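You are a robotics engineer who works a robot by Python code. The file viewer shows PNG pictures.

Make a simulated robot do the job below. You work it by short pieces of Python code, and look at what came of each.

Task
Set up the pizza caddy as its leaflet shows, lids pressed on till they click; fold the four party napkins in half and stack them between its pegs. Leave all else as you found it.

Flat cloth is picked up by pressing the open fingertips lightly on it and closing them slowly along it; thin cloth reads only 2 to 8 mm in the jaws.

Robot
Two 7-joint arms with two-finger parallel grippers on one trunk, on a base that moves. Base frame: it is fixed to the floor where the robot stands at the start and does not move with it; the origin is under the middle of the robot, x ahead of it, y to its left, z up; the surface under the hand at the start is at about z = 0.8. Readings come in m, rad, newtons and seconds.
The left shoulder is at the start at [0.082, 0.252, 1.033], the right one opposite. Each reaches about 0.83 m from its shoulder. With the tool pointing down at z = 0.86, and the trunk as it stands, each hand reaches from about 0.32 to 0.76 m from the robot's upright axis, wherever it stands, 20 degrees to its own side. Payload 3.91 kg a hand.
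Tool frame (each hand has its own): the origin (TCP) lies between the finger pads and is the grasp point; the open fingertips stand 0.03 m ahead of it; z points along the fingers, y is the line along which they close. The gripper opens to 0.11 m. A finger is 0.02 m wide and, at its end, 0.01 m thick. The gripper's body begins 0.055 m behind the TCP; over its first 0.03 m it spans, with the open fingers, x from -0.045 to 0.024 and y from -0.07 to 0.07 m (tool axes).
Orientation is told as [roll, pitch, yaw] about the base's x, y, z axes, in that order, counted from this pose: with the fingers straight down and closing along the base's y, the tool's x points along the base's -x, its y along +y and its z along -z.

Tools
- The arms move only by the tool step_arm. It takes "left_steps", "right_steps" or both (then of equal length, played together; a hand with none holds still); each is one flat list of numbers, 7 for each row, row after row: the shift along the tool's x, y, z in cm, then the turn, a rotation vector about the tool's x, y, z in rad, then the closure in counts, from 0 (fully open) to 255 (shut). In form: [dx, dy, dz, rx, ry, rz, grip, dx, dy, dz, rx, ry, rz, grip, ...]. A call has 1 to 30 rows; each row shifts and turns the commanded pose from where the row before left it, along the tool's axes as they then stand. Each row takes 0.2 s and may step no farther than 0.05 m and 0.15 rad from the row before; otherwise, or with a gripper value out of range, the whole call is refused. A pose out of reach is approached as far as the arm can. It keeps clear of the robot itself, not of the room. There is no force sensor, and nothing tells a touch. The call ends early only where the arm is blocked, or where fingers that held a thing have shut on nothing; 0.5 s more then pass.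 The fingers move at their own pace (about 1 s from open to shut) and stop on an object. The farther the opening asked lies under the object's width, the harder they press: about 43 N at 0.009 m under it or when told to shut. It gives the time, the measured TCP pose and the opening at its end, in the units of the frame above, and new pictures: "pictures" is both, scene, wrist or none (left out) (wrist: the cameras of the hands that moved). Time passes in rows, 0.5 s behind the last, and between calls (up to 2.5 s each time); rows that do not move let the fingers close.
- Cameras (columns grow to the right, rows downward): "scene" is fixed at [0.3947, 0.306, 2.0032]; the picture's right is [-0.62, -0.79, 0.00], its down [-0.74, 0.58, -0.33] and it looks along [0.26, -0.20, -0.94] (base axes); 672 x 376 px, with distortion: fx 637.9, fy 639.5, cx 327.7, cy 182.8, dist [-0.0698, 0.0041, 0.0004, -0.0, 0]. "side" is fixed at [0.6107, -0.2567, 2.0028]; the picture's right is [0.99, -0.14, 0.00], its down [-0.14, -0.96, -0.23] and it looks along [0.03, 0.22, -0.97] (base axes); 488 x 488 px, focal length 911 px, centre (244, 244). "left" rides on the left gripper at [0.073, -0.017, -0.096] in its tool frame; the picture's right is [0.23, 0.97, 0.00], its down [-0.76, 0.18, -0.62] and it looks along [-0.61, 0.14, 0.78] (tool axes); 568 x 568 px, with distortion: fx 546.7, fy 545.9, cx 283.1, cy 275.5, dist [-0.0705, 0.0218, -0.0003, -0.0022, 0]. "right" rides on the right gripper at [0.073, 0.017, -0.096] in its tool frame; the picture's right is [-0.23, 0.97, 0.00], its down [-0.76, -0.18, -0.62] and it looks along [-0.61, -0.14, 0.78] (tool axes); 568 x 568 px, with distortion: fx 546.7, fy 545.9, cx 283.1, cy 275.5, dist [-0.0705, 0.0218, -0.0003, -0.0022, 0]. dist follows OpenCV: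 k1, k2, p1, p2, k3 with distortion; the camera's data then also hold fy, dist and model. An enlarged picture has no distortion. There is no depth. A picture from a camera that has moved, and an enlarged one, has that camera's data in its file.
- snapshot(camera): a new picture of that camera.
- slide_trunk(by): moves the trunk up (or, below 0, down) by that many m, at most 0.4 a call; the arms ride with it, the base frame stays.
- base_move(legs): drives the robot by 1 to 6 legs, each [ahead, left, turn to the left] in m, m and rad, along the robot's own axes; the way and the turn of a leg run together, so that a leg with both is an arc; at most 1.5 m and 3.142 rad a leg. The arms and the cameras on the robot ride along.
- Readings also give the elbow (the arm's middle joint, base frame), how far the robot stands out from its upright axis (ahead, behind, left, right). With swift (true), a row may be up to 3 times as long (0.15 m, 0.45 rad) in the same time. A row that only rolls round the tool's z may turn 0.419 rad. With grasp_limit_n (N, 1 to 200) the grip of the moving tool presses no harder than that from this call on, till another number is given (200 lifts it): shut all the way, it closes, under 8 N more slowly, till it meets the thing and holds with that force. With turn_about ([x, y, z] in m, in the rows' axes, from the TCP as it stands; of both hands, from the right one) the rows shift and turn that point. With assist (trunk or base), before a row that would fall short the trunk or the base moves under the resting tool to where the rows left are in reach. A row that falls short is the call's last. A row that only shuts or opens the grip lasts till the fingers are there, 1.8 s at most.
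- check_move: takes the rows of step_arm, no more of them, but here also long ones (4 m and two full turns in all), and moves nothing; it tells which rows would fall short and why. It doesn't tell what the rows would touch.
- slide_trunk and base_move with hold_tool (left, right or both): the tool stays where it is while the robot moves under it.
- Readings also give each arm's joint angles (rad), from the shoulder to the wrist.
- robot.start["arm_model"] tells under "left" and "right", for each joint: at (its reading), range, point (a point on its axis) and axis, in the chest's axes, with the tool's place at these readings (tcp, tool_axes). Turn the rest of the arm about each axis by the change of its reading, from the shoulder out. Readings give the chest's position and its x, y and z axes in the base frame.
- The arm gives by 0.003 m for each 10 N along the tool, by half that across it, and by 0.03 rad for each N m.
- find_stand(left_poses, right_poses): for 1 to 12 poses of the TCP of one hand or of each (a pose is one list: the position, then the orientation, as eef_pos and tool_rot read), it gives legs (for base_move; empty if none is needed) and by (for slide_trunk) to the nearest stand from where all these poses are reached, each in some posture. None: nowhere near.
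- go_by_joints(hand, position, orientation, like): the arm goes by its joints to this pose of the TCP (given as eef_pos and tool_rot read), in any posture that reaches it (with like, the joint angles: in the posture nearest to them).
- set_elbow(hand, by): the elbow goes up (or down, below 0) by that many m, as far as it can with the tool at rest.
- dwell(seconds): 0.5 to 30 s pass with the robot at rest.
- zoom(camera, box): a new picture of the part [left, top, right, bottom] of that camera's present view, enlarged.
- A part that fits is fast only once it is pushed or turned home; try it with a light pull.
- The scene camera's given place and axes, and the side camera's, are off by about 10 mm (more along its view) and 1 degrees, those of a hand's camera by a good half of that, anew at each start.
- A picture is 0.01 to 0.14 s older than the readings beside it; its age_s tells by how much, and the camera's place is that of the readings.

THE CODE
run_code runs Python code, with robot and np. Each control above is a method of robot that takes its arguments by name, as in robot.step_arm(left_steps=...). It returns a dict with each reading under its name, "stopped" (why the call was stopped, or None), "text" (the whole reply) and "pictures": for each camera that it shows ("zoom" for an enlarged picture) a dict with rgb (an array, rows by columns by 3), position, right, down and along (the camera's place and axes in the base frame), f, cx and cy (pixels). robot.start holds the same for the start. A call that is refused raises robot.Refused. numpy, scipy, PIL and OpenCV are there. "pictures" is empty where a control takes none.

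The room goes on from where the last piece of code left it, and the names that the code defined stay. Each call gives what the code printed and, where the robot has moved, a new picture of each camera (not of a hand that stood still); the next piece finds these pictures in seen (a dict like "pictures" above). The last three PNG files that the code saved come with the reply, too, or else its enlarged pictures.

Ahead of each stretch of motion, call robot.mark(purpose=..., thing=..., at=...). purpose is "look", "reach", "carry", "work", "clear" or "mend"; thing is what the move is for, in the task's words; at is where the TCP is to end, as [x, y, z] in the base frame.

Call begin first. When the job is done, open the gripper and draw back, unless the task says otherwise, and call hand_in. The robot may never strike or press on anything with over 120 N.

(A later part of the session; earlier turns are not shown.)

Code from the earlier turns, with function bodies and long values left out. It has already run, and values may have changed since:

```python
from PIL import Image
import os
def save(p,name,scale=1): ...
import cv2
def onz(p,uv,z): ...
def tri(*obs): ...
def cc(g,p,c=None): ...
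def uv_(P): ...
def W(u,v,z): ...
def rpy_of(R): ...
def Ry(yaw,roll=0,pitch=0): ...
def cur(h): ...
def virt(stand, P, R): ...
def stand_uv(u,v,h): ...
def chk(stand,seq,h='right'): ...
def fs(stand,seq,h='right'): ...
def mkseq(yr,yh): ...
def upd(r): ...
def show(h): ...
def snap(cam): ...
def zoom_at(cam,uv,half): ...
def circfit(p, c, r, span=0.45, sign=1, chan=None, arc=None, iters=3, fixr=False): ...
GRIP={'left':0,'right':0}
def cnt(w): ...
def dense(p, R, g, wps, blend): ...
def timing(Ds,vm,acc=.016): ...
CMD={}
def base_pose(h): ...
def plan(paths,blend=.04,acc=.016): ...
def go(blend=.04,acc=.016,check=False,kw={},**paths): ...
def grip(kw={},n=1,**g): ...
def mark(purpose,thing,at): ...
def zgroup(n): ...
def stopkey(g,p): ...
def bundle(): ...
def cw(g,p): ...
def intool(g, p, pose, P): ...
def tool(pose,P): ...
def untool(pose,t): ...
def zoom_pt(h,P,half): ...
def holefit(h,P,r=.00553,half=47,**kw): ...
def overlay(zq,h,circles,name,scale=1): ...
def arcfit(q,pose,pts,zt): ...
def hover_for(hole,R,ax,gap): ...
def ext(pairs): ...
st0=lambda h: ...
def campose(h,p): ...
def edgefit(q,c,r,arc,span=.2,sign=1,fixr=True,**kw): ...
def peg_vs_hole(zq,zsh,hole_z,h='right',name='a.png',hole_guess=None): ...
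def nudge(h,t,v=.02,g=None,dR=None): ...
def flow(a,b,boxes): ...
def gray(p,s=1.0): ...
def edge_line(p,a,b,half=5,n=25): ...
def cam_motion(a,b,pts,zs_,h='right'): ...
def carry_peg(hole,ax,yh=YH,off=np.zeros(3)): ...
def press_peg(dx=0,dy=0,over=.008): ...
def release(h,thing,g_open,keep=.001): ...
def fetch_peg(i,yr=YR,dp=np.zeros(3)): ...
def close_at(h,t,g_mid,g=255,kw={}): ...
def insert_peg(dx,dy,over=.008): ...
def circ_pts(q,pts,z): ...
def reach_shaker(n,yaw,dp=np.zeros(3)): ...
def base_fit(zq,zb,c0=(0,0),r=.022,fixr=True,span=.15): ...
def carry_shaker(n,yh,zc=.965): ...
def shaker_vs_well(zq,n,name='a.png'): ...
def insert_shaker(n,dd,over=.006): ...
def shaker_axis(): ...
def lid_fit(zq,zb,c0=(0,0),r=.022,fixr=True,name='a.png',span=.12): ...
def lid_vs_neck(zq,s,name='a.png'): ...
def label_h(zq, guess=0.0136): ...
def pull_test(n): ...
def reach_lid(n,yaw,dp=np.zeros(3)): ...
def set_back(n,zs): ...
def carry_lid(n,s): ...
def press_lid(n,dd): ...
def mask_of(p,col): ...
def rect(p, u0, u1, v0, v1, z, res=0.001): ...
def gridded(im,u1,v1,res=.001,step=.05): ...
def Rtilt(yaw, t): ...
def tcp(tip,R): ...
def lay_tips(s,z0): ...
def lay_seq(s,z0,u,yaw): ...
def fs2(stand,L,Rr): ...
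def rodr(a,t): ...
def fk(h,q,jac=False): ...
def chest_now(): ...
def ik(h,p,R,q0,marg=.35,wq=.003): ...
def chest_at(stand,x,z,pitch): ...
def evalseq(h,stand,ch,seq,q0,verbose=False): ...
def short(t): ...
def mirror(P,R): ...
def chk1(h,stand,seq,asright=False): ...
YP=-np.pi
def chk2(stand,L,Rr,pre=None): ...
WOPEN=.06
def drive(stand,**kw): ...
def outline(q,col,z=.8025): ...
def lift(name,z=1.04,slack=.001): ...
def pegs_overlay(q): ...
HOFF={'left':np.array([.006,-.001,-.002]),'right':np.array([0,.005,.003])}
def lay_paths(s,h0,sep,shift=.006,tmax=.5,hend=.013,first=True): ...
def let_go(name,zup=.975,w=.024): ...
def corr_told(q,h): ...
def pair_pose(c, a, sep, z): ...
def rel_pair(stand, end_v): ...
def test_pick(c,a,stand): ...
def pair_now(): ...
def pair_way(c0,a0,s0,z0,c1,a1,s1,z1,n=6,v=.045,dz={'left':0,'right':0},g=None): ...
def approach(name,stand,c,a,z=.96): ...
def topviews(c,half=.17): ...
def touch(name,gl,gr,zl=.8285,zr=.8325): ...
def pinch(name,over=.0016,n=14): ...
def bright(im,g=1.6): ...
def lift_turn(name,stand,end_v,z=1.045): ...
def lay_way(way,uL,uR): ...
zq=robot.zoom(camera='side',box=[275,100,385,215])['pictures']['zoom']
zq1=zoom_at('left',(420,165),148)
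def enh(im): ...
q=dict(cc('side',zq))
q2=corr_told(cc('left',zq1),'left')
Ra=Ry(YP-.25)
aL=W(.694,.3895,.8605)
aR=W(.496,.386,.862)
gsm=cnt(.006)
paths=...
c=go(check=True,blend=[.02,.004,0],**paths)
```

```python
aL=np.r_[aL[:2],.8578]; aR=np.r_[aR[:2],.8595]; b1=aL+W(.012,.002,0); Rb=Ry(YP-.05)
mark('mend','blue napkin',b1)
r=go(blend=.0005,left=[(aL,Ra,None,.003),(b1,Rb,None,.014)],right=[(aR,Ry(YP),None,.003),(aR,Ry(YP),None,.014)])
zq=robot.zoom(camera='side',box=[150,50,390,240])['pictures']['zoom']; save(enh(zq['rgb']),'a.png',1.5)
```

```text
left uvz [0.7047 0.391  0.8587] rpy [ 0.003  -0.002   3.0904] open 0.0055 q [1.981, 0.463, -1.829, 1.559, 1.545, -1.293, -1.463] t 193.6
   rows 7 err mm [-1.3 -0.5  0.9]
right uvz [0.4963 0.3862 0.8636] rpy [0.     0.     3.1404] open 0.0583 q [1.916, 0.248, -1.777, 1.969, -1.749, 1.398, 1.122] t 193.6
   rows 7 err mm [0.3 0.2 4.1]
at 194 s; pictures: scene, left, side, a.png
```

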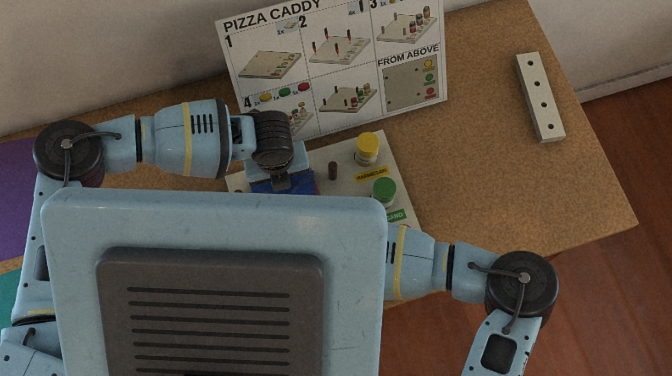

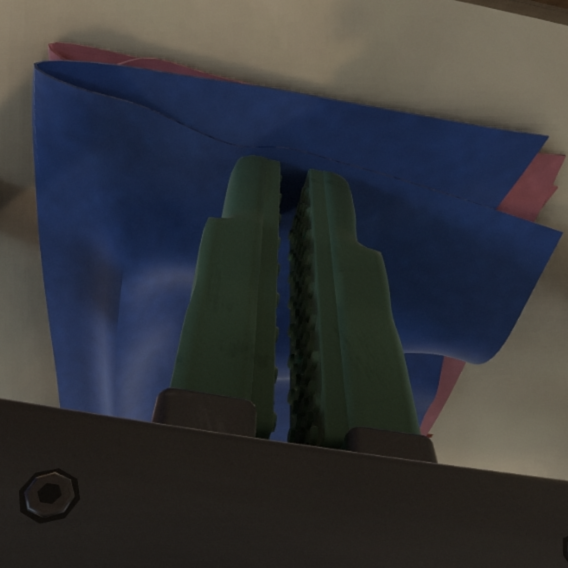

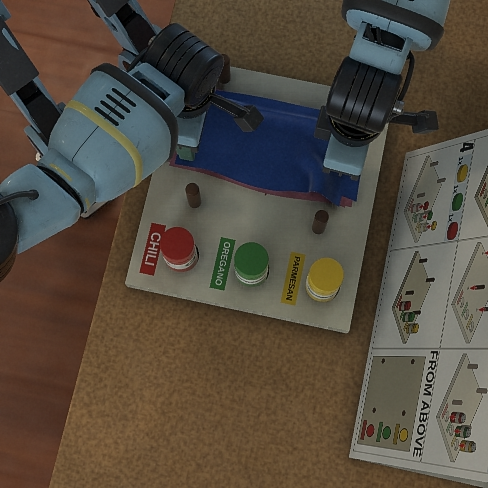

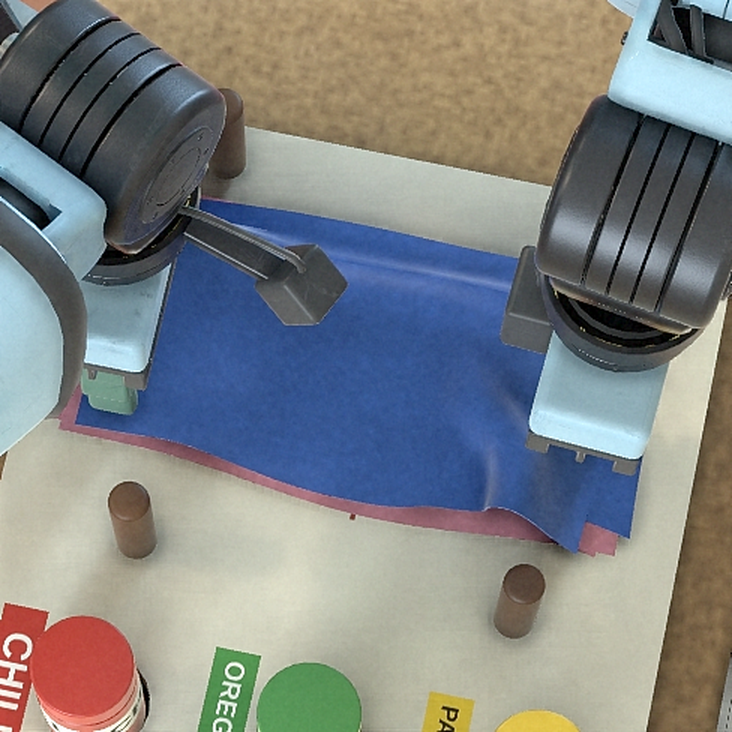

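```python
b2=b1+W(.0145,.002,0); Rc=Ry(YP+.12)
mark('mend','blue napkin',b2); r=go(left=[(b2,Rc,None,.014)])
zq=robot.zoom(camera='side',box=[150,50,390,240])['pictures']['zoom']; save(enh(zq['rgb']),'a.png',1.5)
```

```text
left uvz [0.7184 0.3925 0.859 ] rpy [ 0.002  -0.003   3.2574] open 0.0055 q [1.974, 0.469, -1.817, 1.52, 1.55, -1.302, -1.342] t 194.9
   rows 5 err mm [-2.1 -1.   1.2]
at 195 s; pictures: scene, left, side, a.png
```

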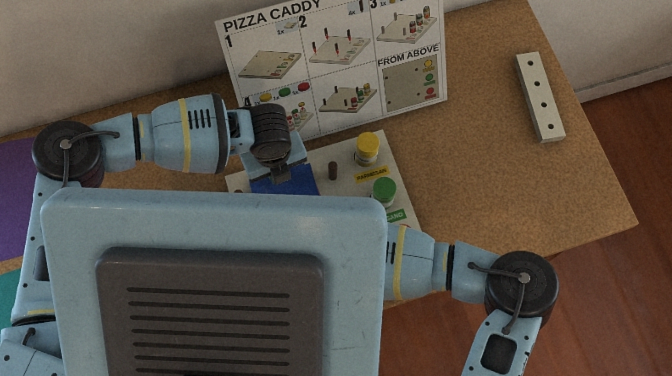

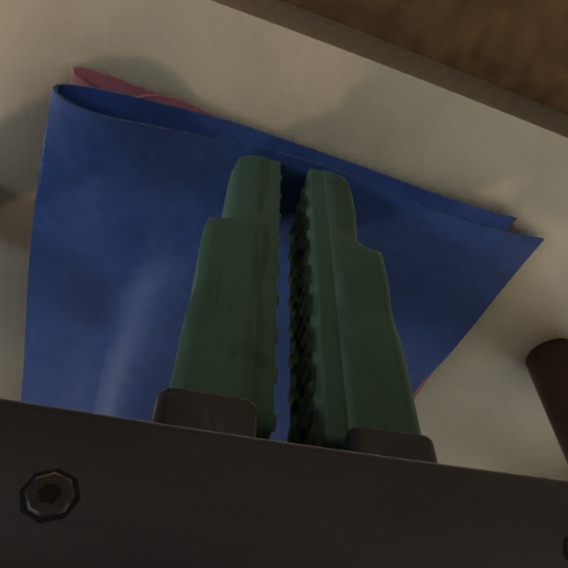

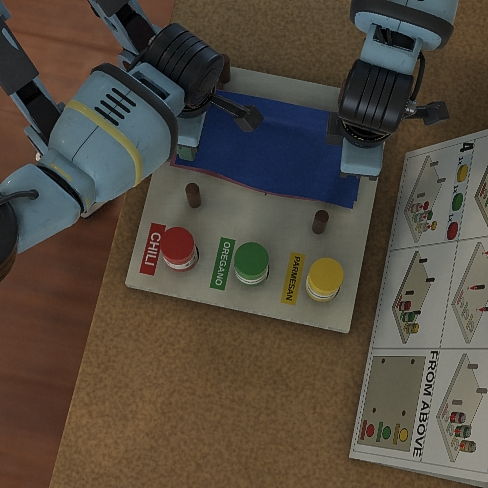

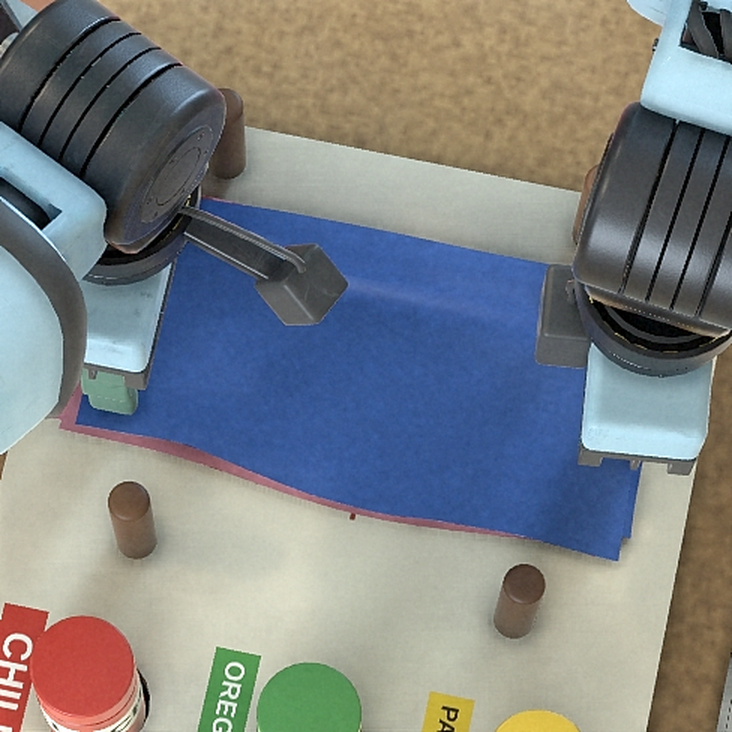

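```python
pL,RLc=CMD['left']; pL=np.r_[cur('left')[0][:2],pL[2]]; pR,RRc=CMD['right']
mark('clear','blue napkin',np.r_[pR[:2],.975])
r=go(blend=.008,left=[(np.r_[pL[:2],.885],RLc,None,.012),(np.r_[pL[:2],.975],Ry(YP),cnt(WOPEN))],right=[(np.r_[pR[:2],.885],RRc,None,.012),(np.r_[pR[:2],.975],Ry(YP),cnt(WOPEN))])
zq=robot.zoom(camera='side',box=[150,50,390,240])['pictures']['zoom']; save(enh(zq['rgb']),'a.png',1.5)
save(enh(np.hstack([zoom_at('left',(300,200),200)['rgb'],zoom_at('right',(300,140),140)['rgb']])),'b.png')
```

```text
left uvz [0.7181 0.3919 0.9747] rpy [0.001  0.004  3.1404] open 0.0597 q [2.161, 0.499, -1.724, 1.58, 1.691, -1.484, -1.45] t 196.6
   rows 7 err mm [-0.3 -0.6 -0.3]
right uvz [0.4957 0.3869 0.9751] rpy [ 0.002  -0.002   3.1424] open 0.0583 q [2.105, 0.264, -1.599, 2.019, -1.497, 1.532, 1.126] t 196.6
   rows 7 err mm [-0.3  0.9  0.1]
at 197 s; pictures: scene, right, left, side, a.png, b.png
```

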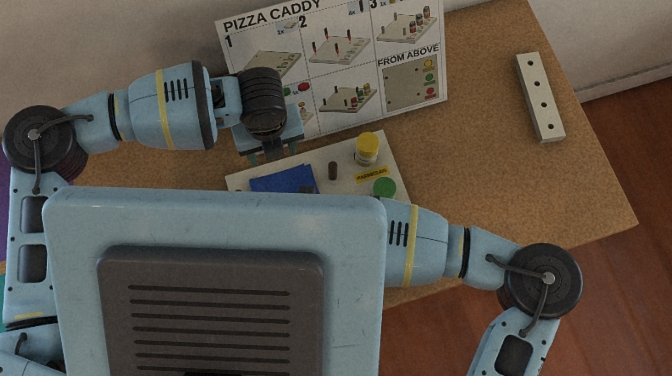

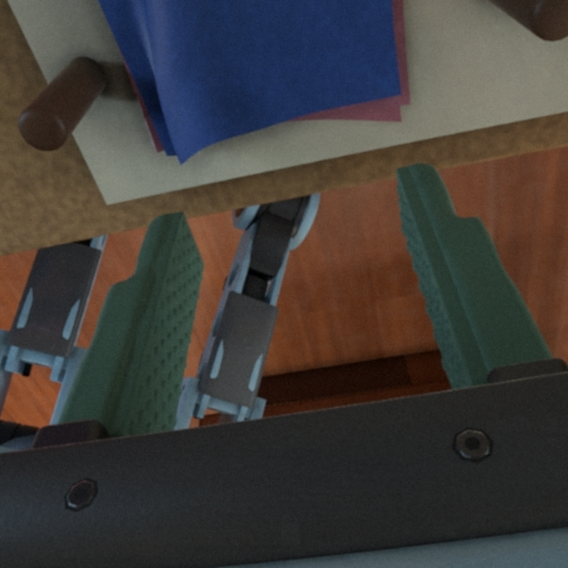

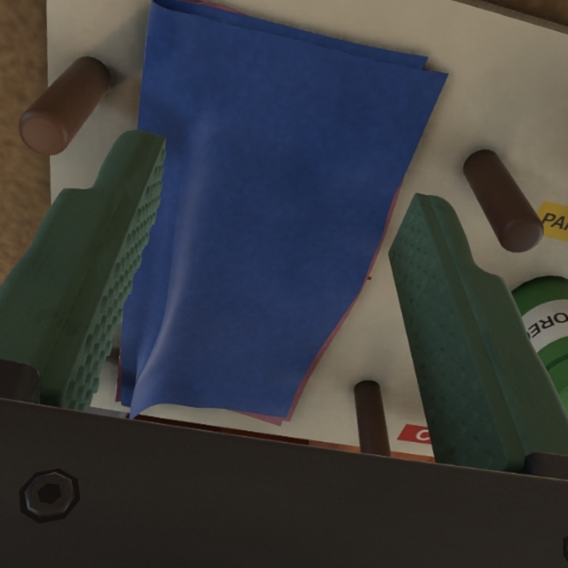

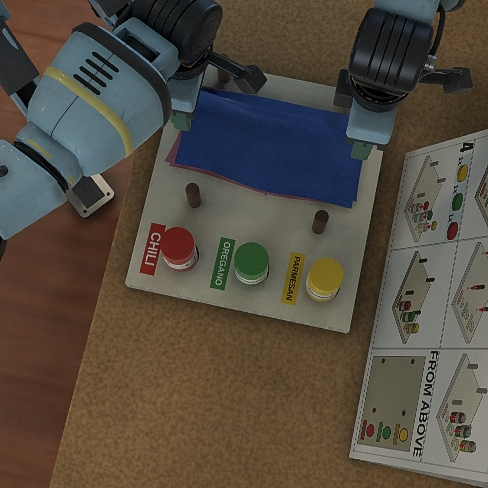

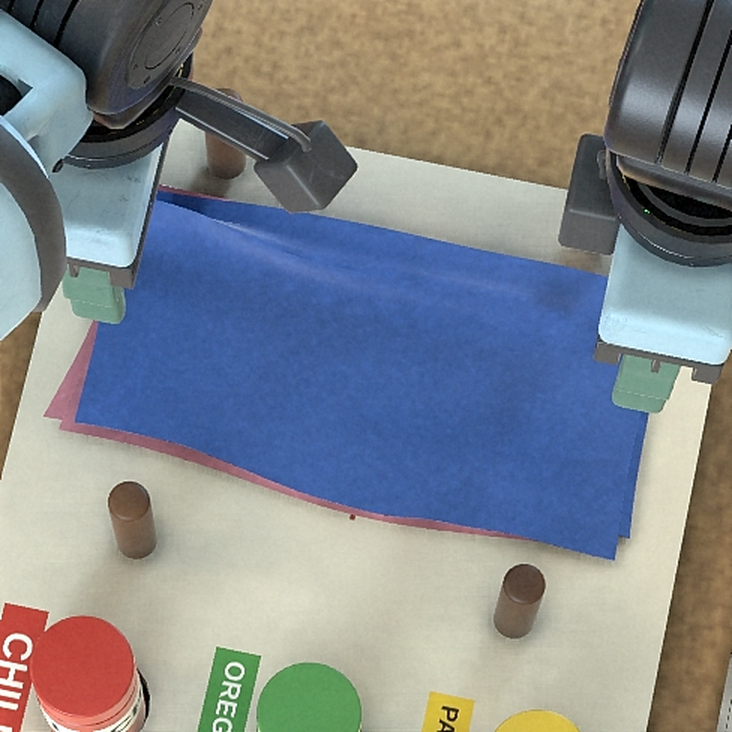

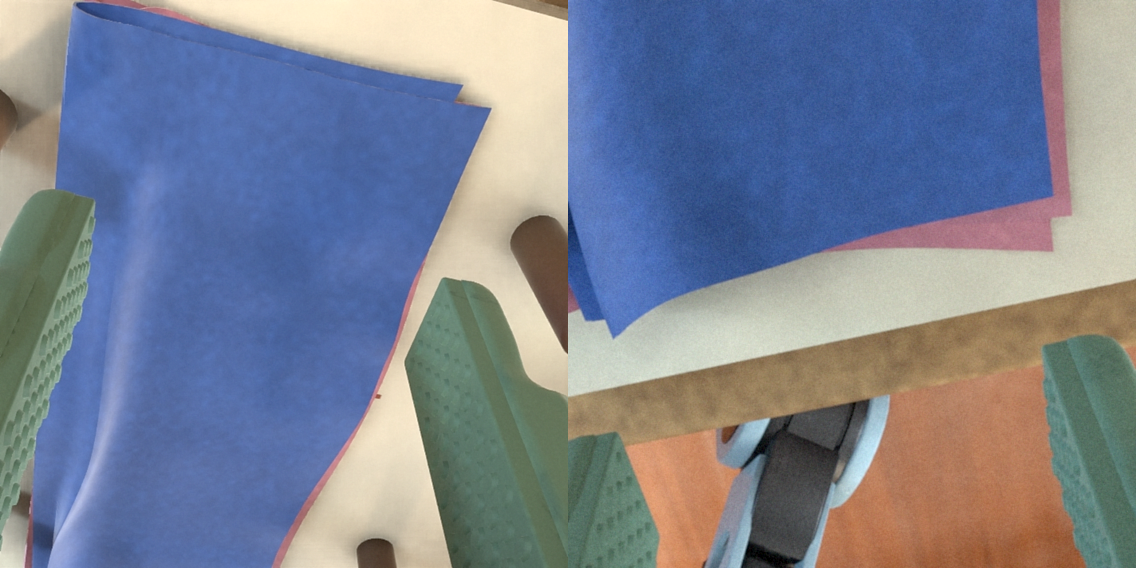

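```python
ql,qr_=corr_told(cc('left',seen['left']),'left'),corr_told(cc('right',seen['right']),'right')
for n,a,b in(('blue pleat apex',(130,419),(182,163)),('blue free corner',(289,419),(401,95))):
    P,e=tri((ql,a),(qr_,b)); print(n,uv_(P),e)
print('purple',test_pick((.846,.917),np.pi/2-.02,(.235,.865,.1)))
WOPEN=.042
def approach(name,stand,c,a,z=.97):
    mark('reach',name,pair_pose(c,a,.216,z)[1][0]); drive(stand)
    c0,a0,s0=pair_now(); L,Rr=pair_way(c0,a0,s0,.975,c,a,.216,z,g=cnt(WOPEN))
    k=go(check=True,left=L,right=Rr); print(k)
    if 'every' in k[1]: go(left=L,right=Rr)
TEAL=(.10,.92,0.)
approach('teal napkin',TEAL,(.568,.917),np.pi/2-.05,z=.985)
topviews((.57,.92))
```

```text
blue pleat apex [0.4777 0.4359 0.8518] [0.0008, 0.0008]
blue free corner [0.4811 0.3338 0.8359] [0.0007, 0.0007]
purple every row is in reach
stand [0.1032 0.9203] -0.009
left uvz [0.643  1.0489 0.9739] rpy [ 0.002   0.004  -2.5196] open 0.0597 q [2.161, 0.499, -1.724, 1.58, 1.691, -1.482, -1.449] t 199.8
right uvz [0.4657 0.9145 0.9742] rpy [ 0.002  -0.002  -2.5176] open 0.0583 q [2.105, 0.264, -1.6, 2.018, -1.499, 1.532, 1.124] t 199.8
(10, 'every row is in reach')
left uvz [0.5728 1.0254 0.9851] rpy [ 0.002  -0.002  -1.6206] open 0.0406 q [2.217, 0.529, -1.731, 1.847, 1.717, -1.466, -0.321] t 202.1
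   rows 10 err mm [-0.6  0.5  0.1]
right uvz [0.5624 0.8093 0.9853] rpy [-0.004  -0.002  -1.6246] open 0.0429 q [2.08, 0.548, -1.562, 1.881, -1.506, 1.595, -0.187] t 202.1
   rows 10 err mm [-0.2  0.2  0.3]
Traceback (most recent call last):
  File "code104", line 14, in <module>
    topviews((.57,.92))
    ~~~~~~~~^^^^^^^^^^^
  File "code88", line 20, in topviews
    q=cc(h,snap(h)); A=rect(q,c[0]-half,c[0]+half,c[1]-half,c[1]+half,.8045+HOFF[h][2]-.001,.0006); out.append(gridded(A,c[0]+half,c[1]+half,.0006))
                                                                                                               ~~~~~~~^^^^^^^^^^^^^^^^^^^^^^^^^^^^^
  File "code67", line 17, in gridded
    y=int(round((u1-u)/res)); im[y,::4]=255; cv2.putText(im,'%.2f'%u,(2,y-2),0,.35,(255,255,0))
                              ~~^^^^^^^
IndexError: index 567 is out of bounds for axis 0 with size 567
at 202 s; pictures: scene, right, left, side
```

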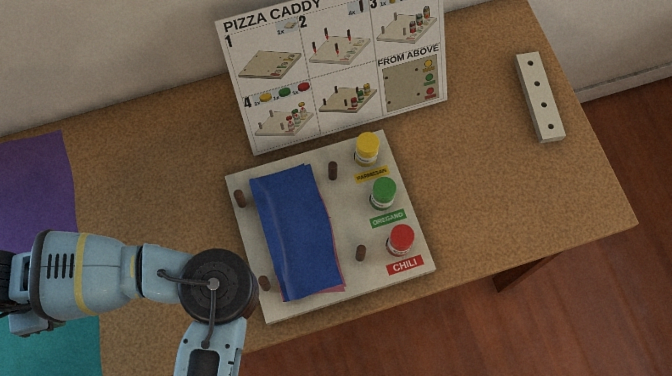

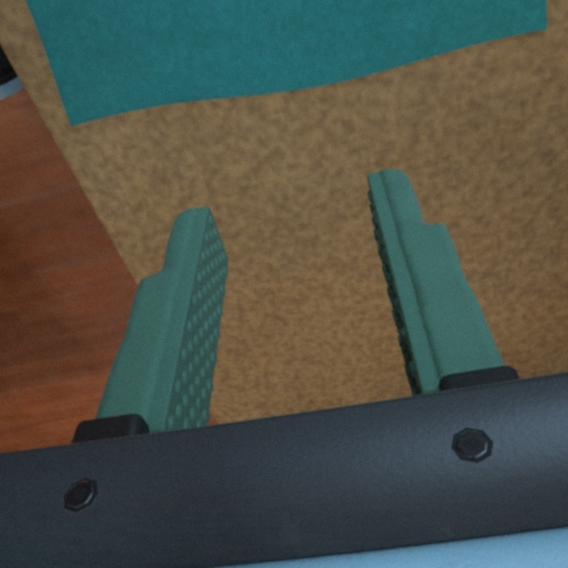

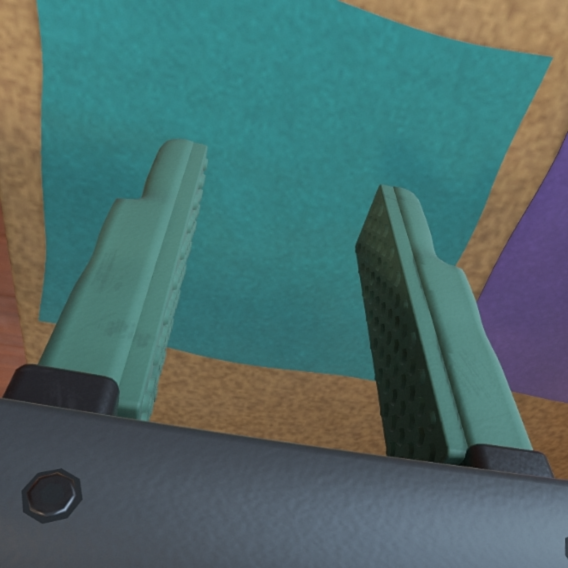

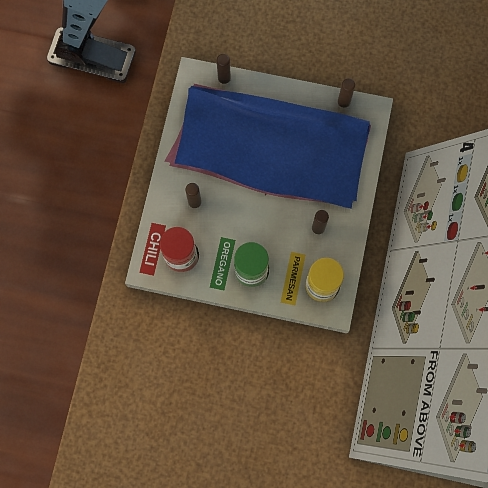

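```python
def gridded(im,u1,v1,res=.001,step=.05):
    im=np.ascontiguousarray(im.copy())
    for u in np.arange(np.floor(u1/step)*step,u1-(im.shape[0]-2)*res,-step):
        y=int(round((u1-u)/res)); im[y,::4]=255; cv2.putText(im,'%.2f'%u,(2,y-2),0,.35,(255,255,0))
    for v in np.arange(np.floor(v1/step)*step,v1-(im.shape[1]-2)*res,-step):
        x=int(round((v1-v)/res)); im[::4,x]=255; cv2.putText(im,'%.2f'%v,(x+2,10),0,.35,(255,255,0))
    return im
topviews((.57,.92))
ql,qr_=cc('left',seen['left']),cc('right',seen['right'])
print('L',[uv_(onz(ql,u,.801))[:2] for u in[(552,57),(340,2),(38,2),(42,60),(40,320),(270,367)]])
print('R',[uv_(onz(qr_,u,.8055))[:2] for u in[(71,126),(546,29),(310,87)]])
```

```text
L [array([0.703 , 1.0395]), array([0.5945, 1.0424]), array([0.4572, 1.017 ]), array([0.4572, 0.9899]), array([0.4412, 0.8068]), array([0.6061, 0.7905])]
R [array([0.4355, 0.8084]), array([0.6861, 0.7899]), array([0.5664, 0.7925])]
at 202 s; pictures: a.png
```

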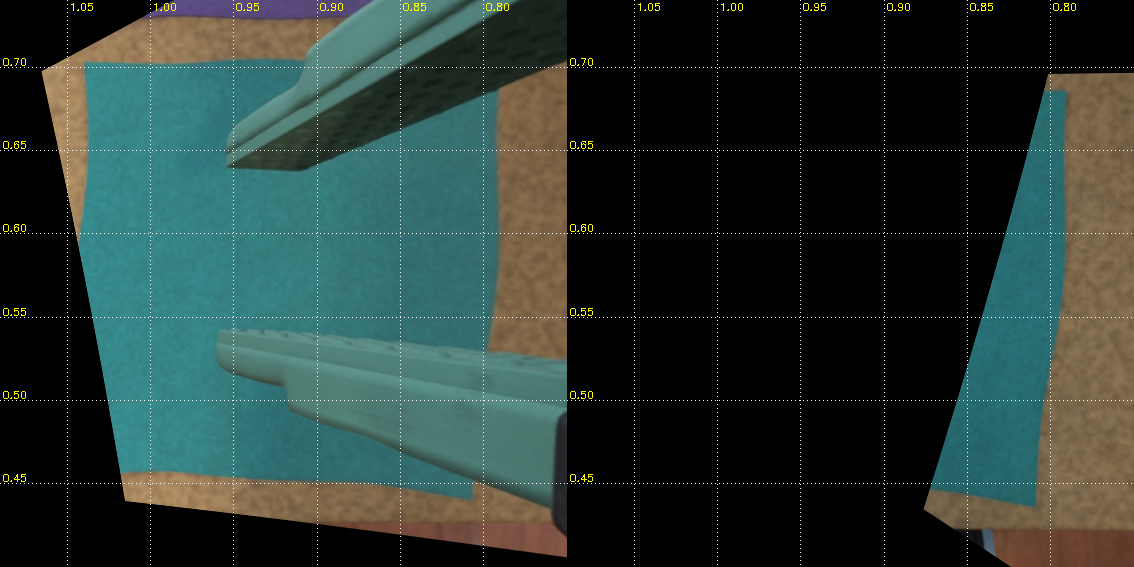

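```python
e=touch('teal napkin',(.5795,1.024),(.563,.8125)); print(e)
def close_steps(name,ws,over=.0016):
    rows={}
    for h in('left','right'):
        p,R=CMD[h]; dz=cur(h)[0][2]-over-p[2]; rows[h+'_steps']=[]
        if abs(dz)<.0005: dz=0
        for i,w in enumerate(ws): rows[h+'_steps']+=[*map(float,R.T@[0,0,dz]*100*(i==0)),0,0,0,round(cnt(w))]
        CMD[h]=(p+[0,0,dz],R); GRIP[h]=round(cnt(ws[-1]))
    mark('work',name,CMD['right'][0]); r=upd(robot.step_arm(**rows)); show('left'); show('right')
    save(enh(np.hstack([zoom_at('left',(295,170),120)['rgb'],zoom_at('right',(290,190),130)['rgb']])),'a.png')
if min(e)>.001: close_steps('teal napkin',[.036,.030,.024])
```

```text
left uvz [0.5788 1.0243 0.8311] rpy [ 0.      0.002  -1.6486] open 0.0406 q [1.974, 0.464, -1.901, 1.737, 1.47, -1.236, -0.347] t 204.3
   rows 8 err mm [-0.7  0.3  2.6]
right uvz [0.5627 0.8134 0.836 ] rpy [ 0.002  -0.002  -1.6466] open 0.0403 q [1.848, 0.51, -1.73, 1.805, -1.777, 1.374, -0.171] t 204.3
   rows 8 err mm [-0.3  0.9  3.5]
[np.float64(0.0025999999999999357), np.float64(0.0034999999999999476)]
left uvz [0.5785 1.024  0.8311] rpy [ 0.      0.003  -1.6486] open 0.0244 q [1.976, 0.464, -1.901, 1.74, 1.468, -1.237, -0.344] t 205.0
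right uvz [0.5622 0.8137 0.8361] rpy [ 0.004  -0.002  -1.6446] open 0.0238 q [1.848, 0.51, -1.731, 1.808, -1.78, 1.374, -0.168] t 205.0
at 205 s; pictures: scene, right, left, side, a.png
```

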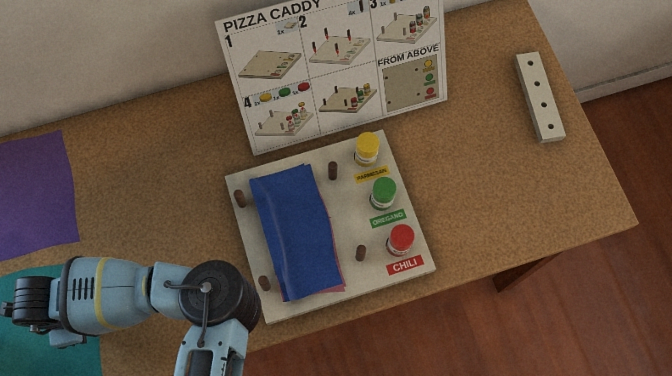

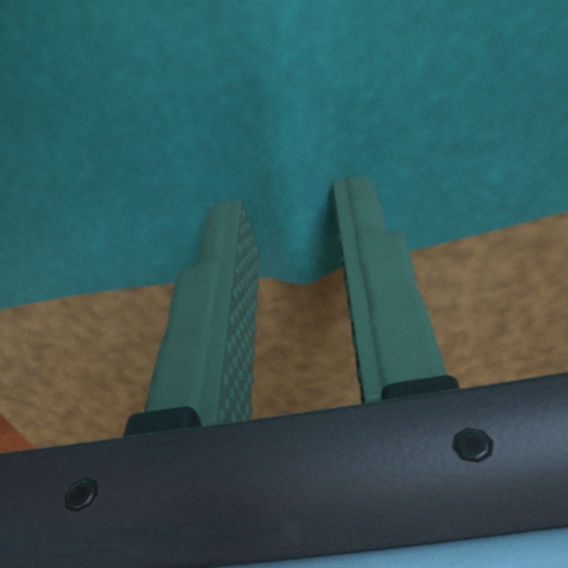

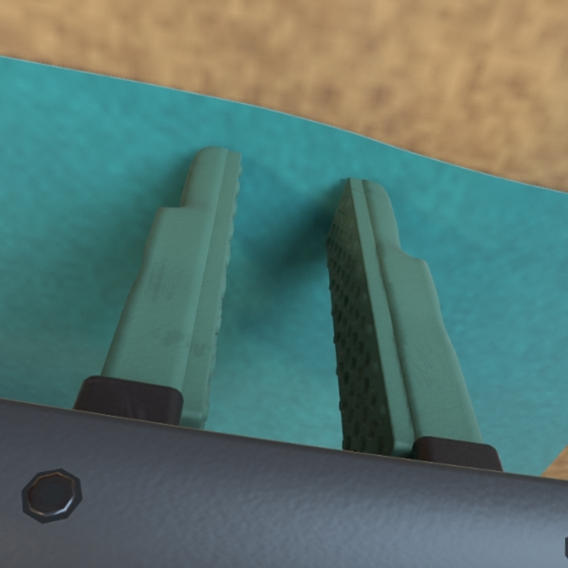

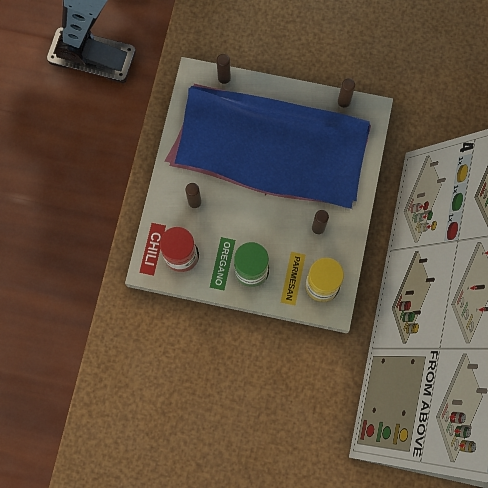

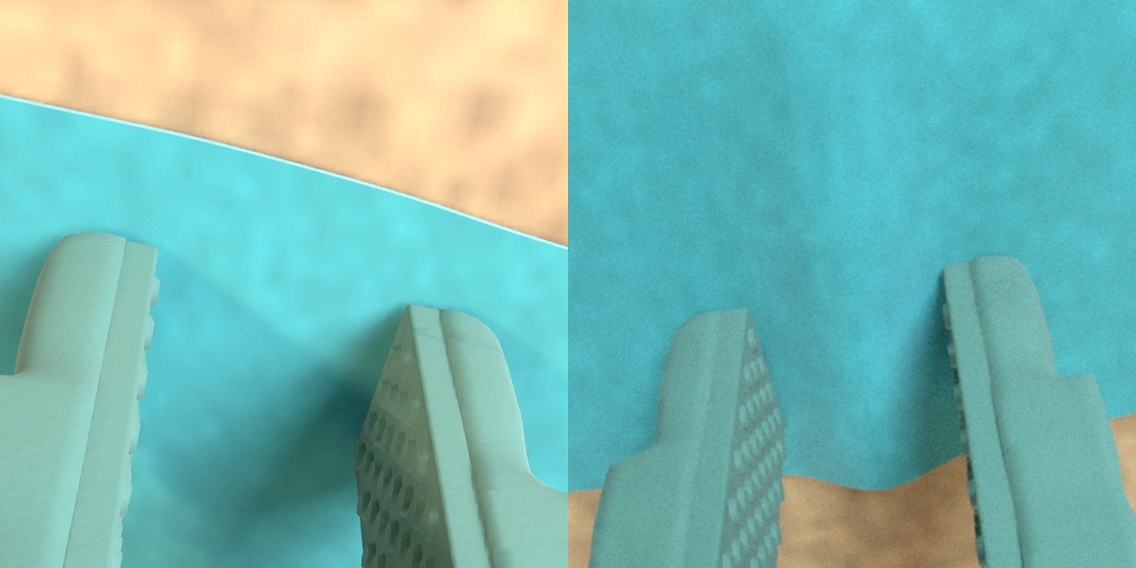

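```python
zc={h:cur(h)[0][2] for h in('left','right')}; g=cnt(.056); paths={}
for h in zc:
    p,R=CMD[h]; paths[h]=[(np.r_[p[:2],zc[h]+.004],R,None,.003),(np.r_[p[:2],zc[h]+.006],R,g,.001),(np.r_[p[:2],zc[h]-.0024],R,None,.003)]
mark('mend','teal napkin',paths['right'][-1][0]); go(blend=.0003,**paths)
def close_smooth(name,w1,n,over=None):
    rows={}
    for h in('left','right'):
        p,R=CMD[h]; dz=0 if over is None else cur(h)[0][2]-over-p[2]; dz=dz if abs(dz)>.0002 else .0002; d=R.T@[0,0,dz]*100/n; rows[h+'_steps']=[]
        for g in np.linspace(GRIP[h],cnt(w1),n+1)[1:]: rows[h+'_steps']+=[*map(float,d),0,0,0,round(g)]
        if w1==0: rows[h+'_steps']+=[0,0,0,0,0,0,255]
        CMD[h]=(p+[0,0,dz],R); GRIP[h]=round(cnt(w1))
    mark('work',name,CMD['right'][0]); r=upd(robot.step_arm(**rows)); show('left'); show('right')
    save(enh(np.hstack([zoom_at('left',(295,180),150)['rgb'],zoom_at('right',(290,190),150)['rgb']])),'a.png')
close_smooth('teal napkin',.034,6)
```

```text
left uvz [0.5785 1.0246 0.8311] rpy [ 0.      0.003  -1.6486] open 0.056 q [1.97, 0.466, -1.897, 1.74, 1.466, -1.239, -0.346] t 206.9
   rows 7 err mm [-1.   0.6  2.4]
right uvz [0.5629 0.8132 0.8361] rpy [ 0.004  -0.002  -1.6466] open 0.056 q [1.847, 0.51, -1.73, 1.805, -1.78, 1.375, -0.169] t 206.9
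   rows 7 err mm [-0.1  0.7  2.4]
left uvz [0.5785 1.024  0.8311] rpy [ 0.      0.002  -1.6466] open 0.0342 q [1.97, 0.466, -1.895, 1.74, 1.464, -1.241, -0.344] t 209.5
right uvz [0.5618 0.8139 0.836 ] rpy [ 0.004  -0.003  -1.6446] open 0.0339 q [1.847, 0.51, -1.728, 1.81, -1.782, 1.377, -0.166] t 209.5
at 210 s; pictures: scene, right, left, side, a.png
```

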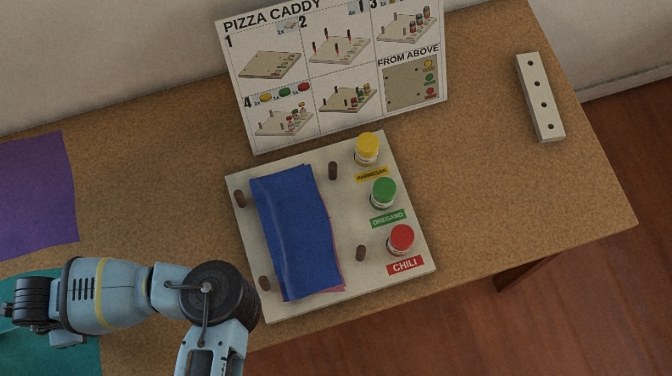

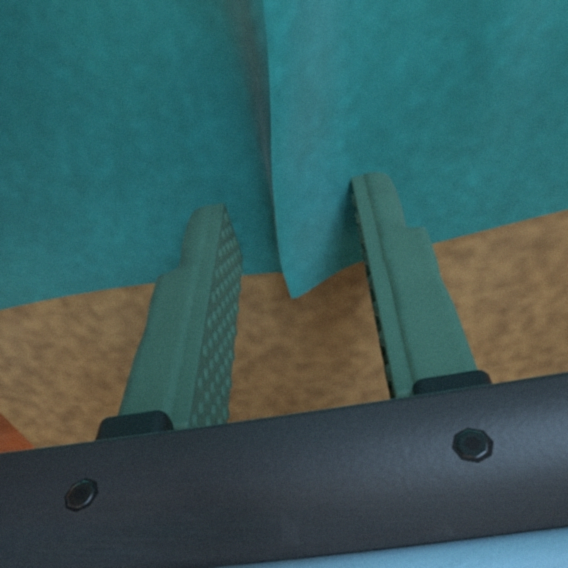

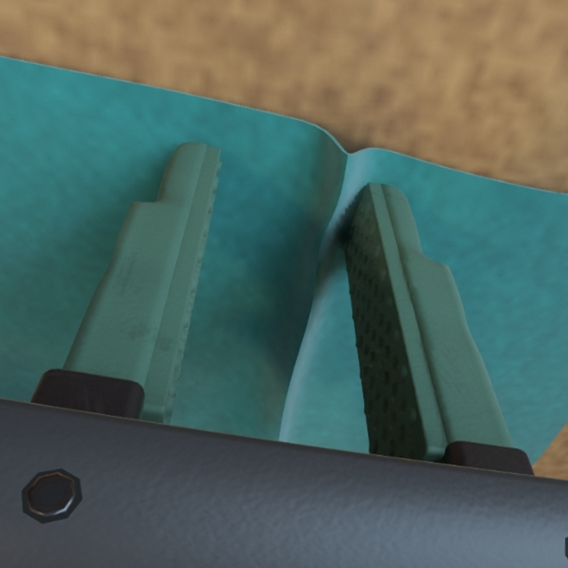

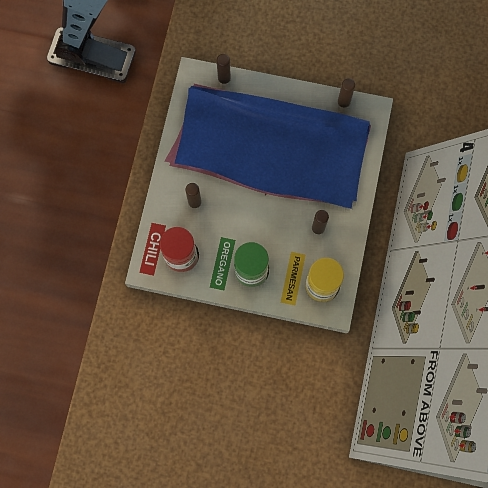

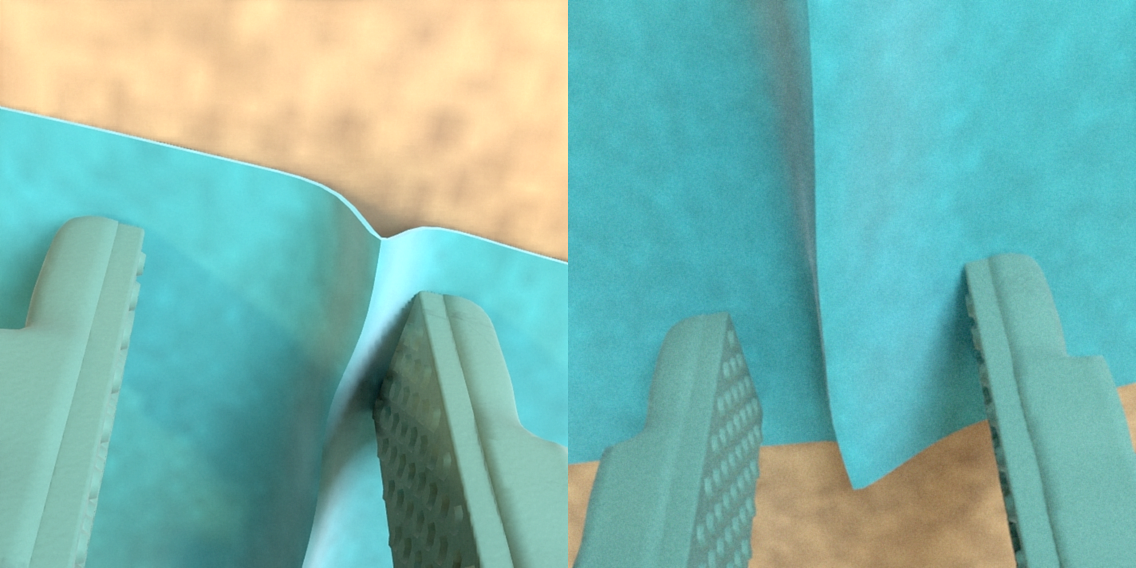

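```python
close_smooth('teal napkin',.016,5,over=.0018)
```

```text
left uvz [0.5786 1.0241 0.8311] rpy [ 0.003   0.002  -1.6456] open 0.0162 q [1.969, 0.468, -1.894, 1.744, 1.461, -1.239, -0.34] t 211.7
right uvz [0.5619 0.8139 0.8361] rpy [ 0.004  -0.002  -1.6446] open 0.0159 q [1.847, 0.511, -1.728, 1.812, -1.782, 1.375, -0.168] t 211.7
at 212 s; pictures: scene, right, left, side, a.png
```

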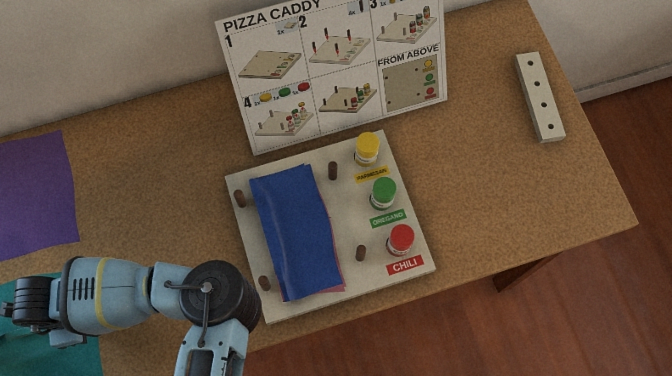

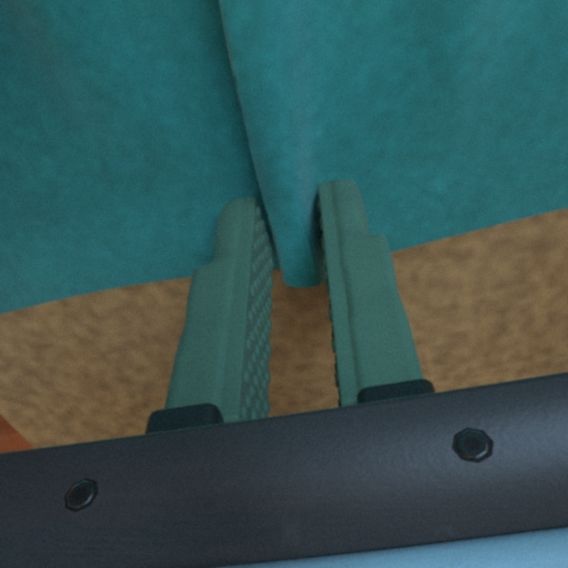

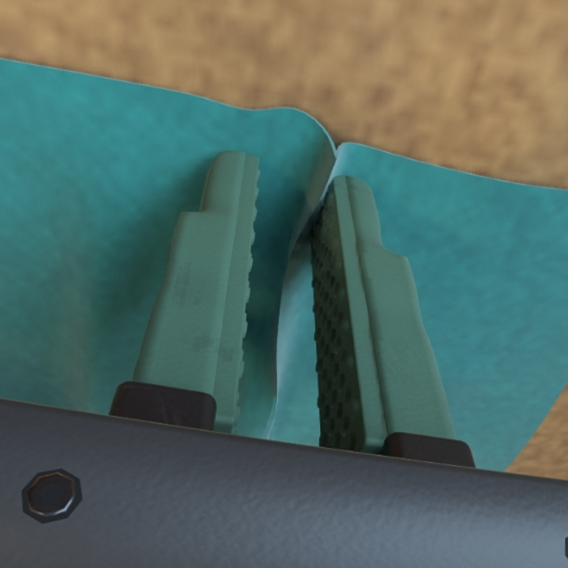

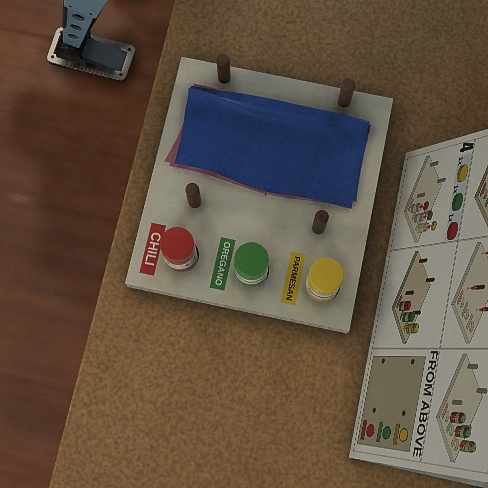

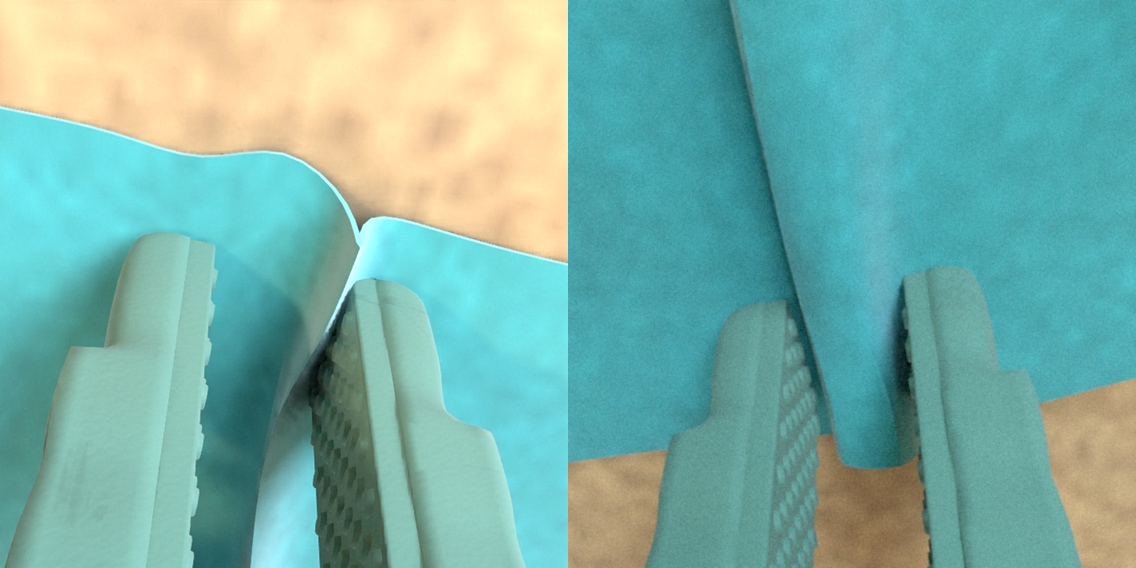

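```python
close_smooth('teal napkin',0,4)
os.replace('a.png','b.png')
out=[]
for h in('left','right'):
    q=cc(h,snap(h)); out.append(gridded(rect(q,.42,.74,.76,1.08,.8035+HOFF[h][2],.0008),.74,1.08,.0008))
q=cc('scene',robot.zoom(camera='scene',box=[0,230,140,376])['pictures']['zoom']); out.append(gridded(rect(q,.42,.74,.76,1.08,.8025,.0008),.74,1.08,.0008))
save(bright(np.hstack(out),1.4),'a.png')
```

```text
left uvz [0.579  1.0239 0.8312] rpy [ 0.002  -0.002  -1.6446] open 0.002 q [1.969, 0.468, -1.89, 1.742, 1.463, -1.239, -0.344] t 213.7
right uvz [0.5628 0.8134 0.8361] rpy [ 0.      0.     -1.6536] open 0.002 q [1.845, 0.511, -1.726, 1.806, -1.777, 1.375, -0.166] t 213.7
at 214 s; pictures: scene, right, left, side, b.png, a.png
```

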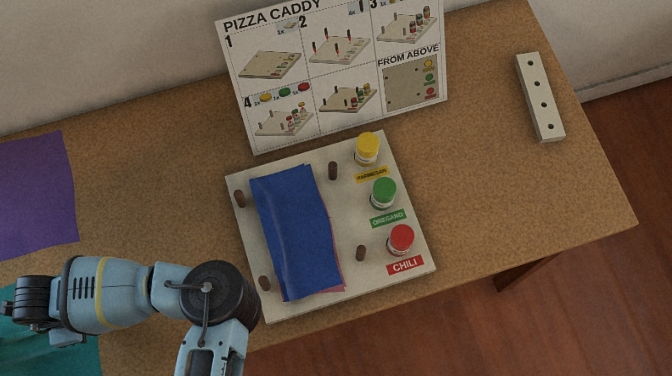

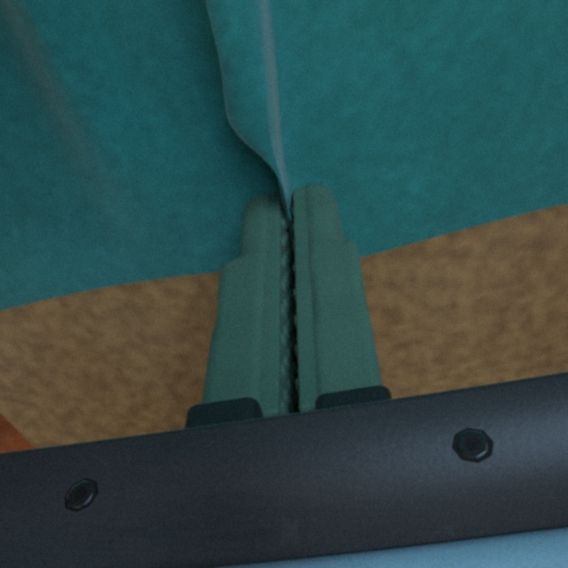

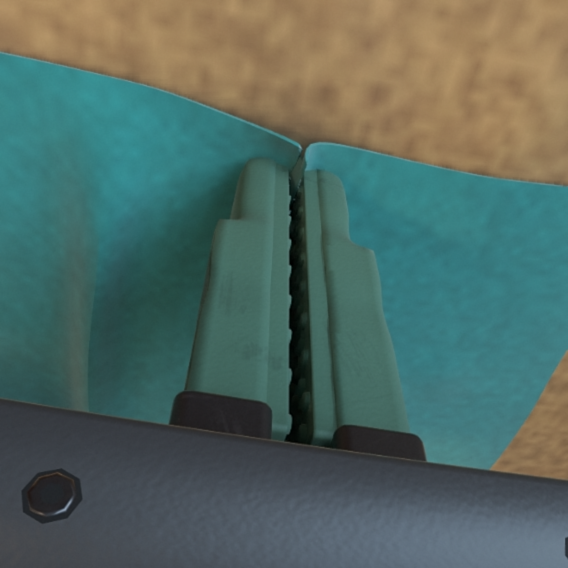

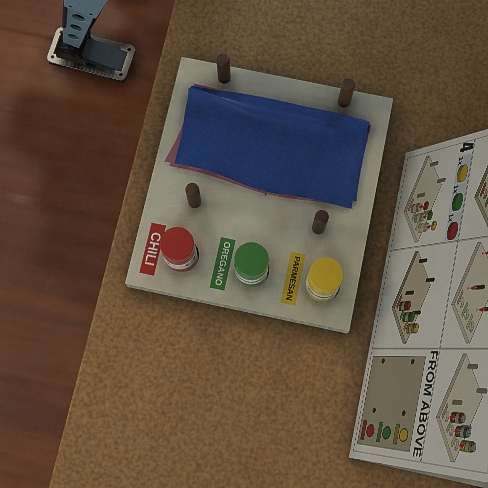

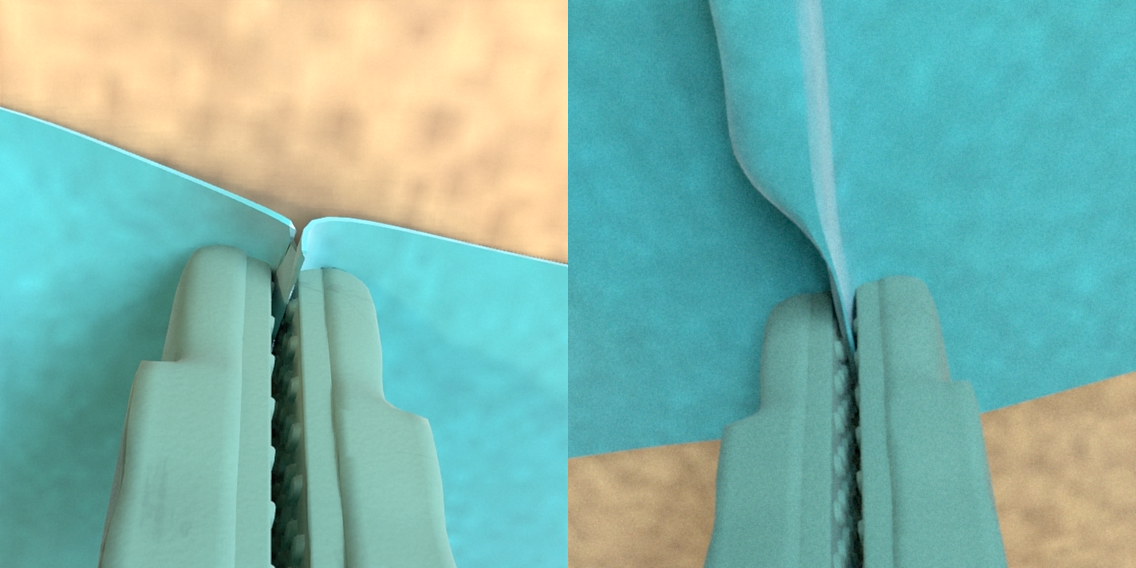

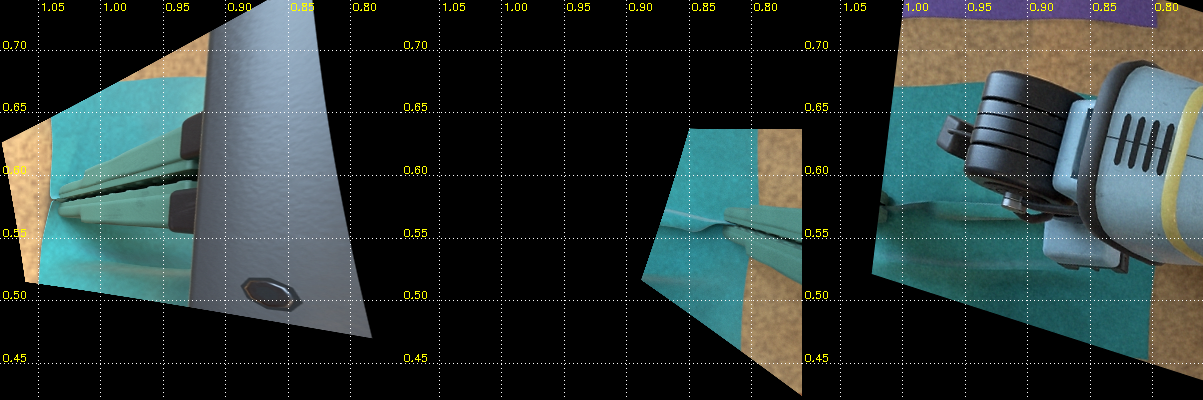

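```python
import glob
fl=sorted(glob.glob('*_left.png')); fr=sorted(glob.glob('*_right.png')); print(fl[-8:],fr[-8:])
print(sorted(os.listdir('.'))[-30:])
```

```text
[] []
['.link', '.mark', '.new', '.shown', 'a.png', 'b.png', 'c.png', 'now.json', 'pics', 'printed.txt']
at 214 s; pictures: none, as the robot has not moved
```

```python
fl=sorted(glob.glob('pics/*left*.png'),key=os.path.getmtime); fr=sorted(glob.glob('pics/*right*.png'),key=os.path.getmtime); print(fl[-8:],fr[-8:])
```

```text
['pics/080_left.png', 'pics/260_left.png', 'pics/294_left.png', 'pics/156_left.png', 'pics/397_left.png', 'pics/374_left.png', 'pics/274_left.png', 'pics/084_left.png'] ['pics/381_right.png', 'pics/057_right.png', 'pics/110_right.png', 'pics/127_right.png', 'pics/350_right.png', 'pics/025_right.png', 'pics/374_right.png', 'pics/017_right.png']
at 214 s; pictures: none, as the robot has not moved
```

```python
num=lambda f:int(os.path.basename(f).split('_')[0])
fl=sorted(glob.glob('pics/*_left.png'),key=num); fr=sorted(glob.glob('pics/*_right.png'),key=num); print(fl[-9:],fr[-9:])
ims={h:[np.array(Image.open(f).convert('RGB')) for f in ff[-9:]] for h,ff in(('left',fl),('right',fr))}
save(np.vstack([np.hstack([cv2.resize(i,(140,140)) for i in ims[h]]) for h in ims]),'a.png')
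```

```text
['pics/414_left.png', 'pics/419_left.png', 'pics/420_left.png', 'pics/421_left.png', 'pics/427_left.png', 'pics/432_left.png', 'pics/436_left.png', 'pics/440_left.png', 'pics/443_left.png'] ['pics/409_right.png', 'pics/414_right.png', 'pics/420_right.png', 'pics/422_right.png', 'pics/427_right.png', 'pics/432_right.png', 'pics/436_right.png', 'pics/441_right.png', 'pics/443_right.png']
at 214 s; pictures: a.png
```

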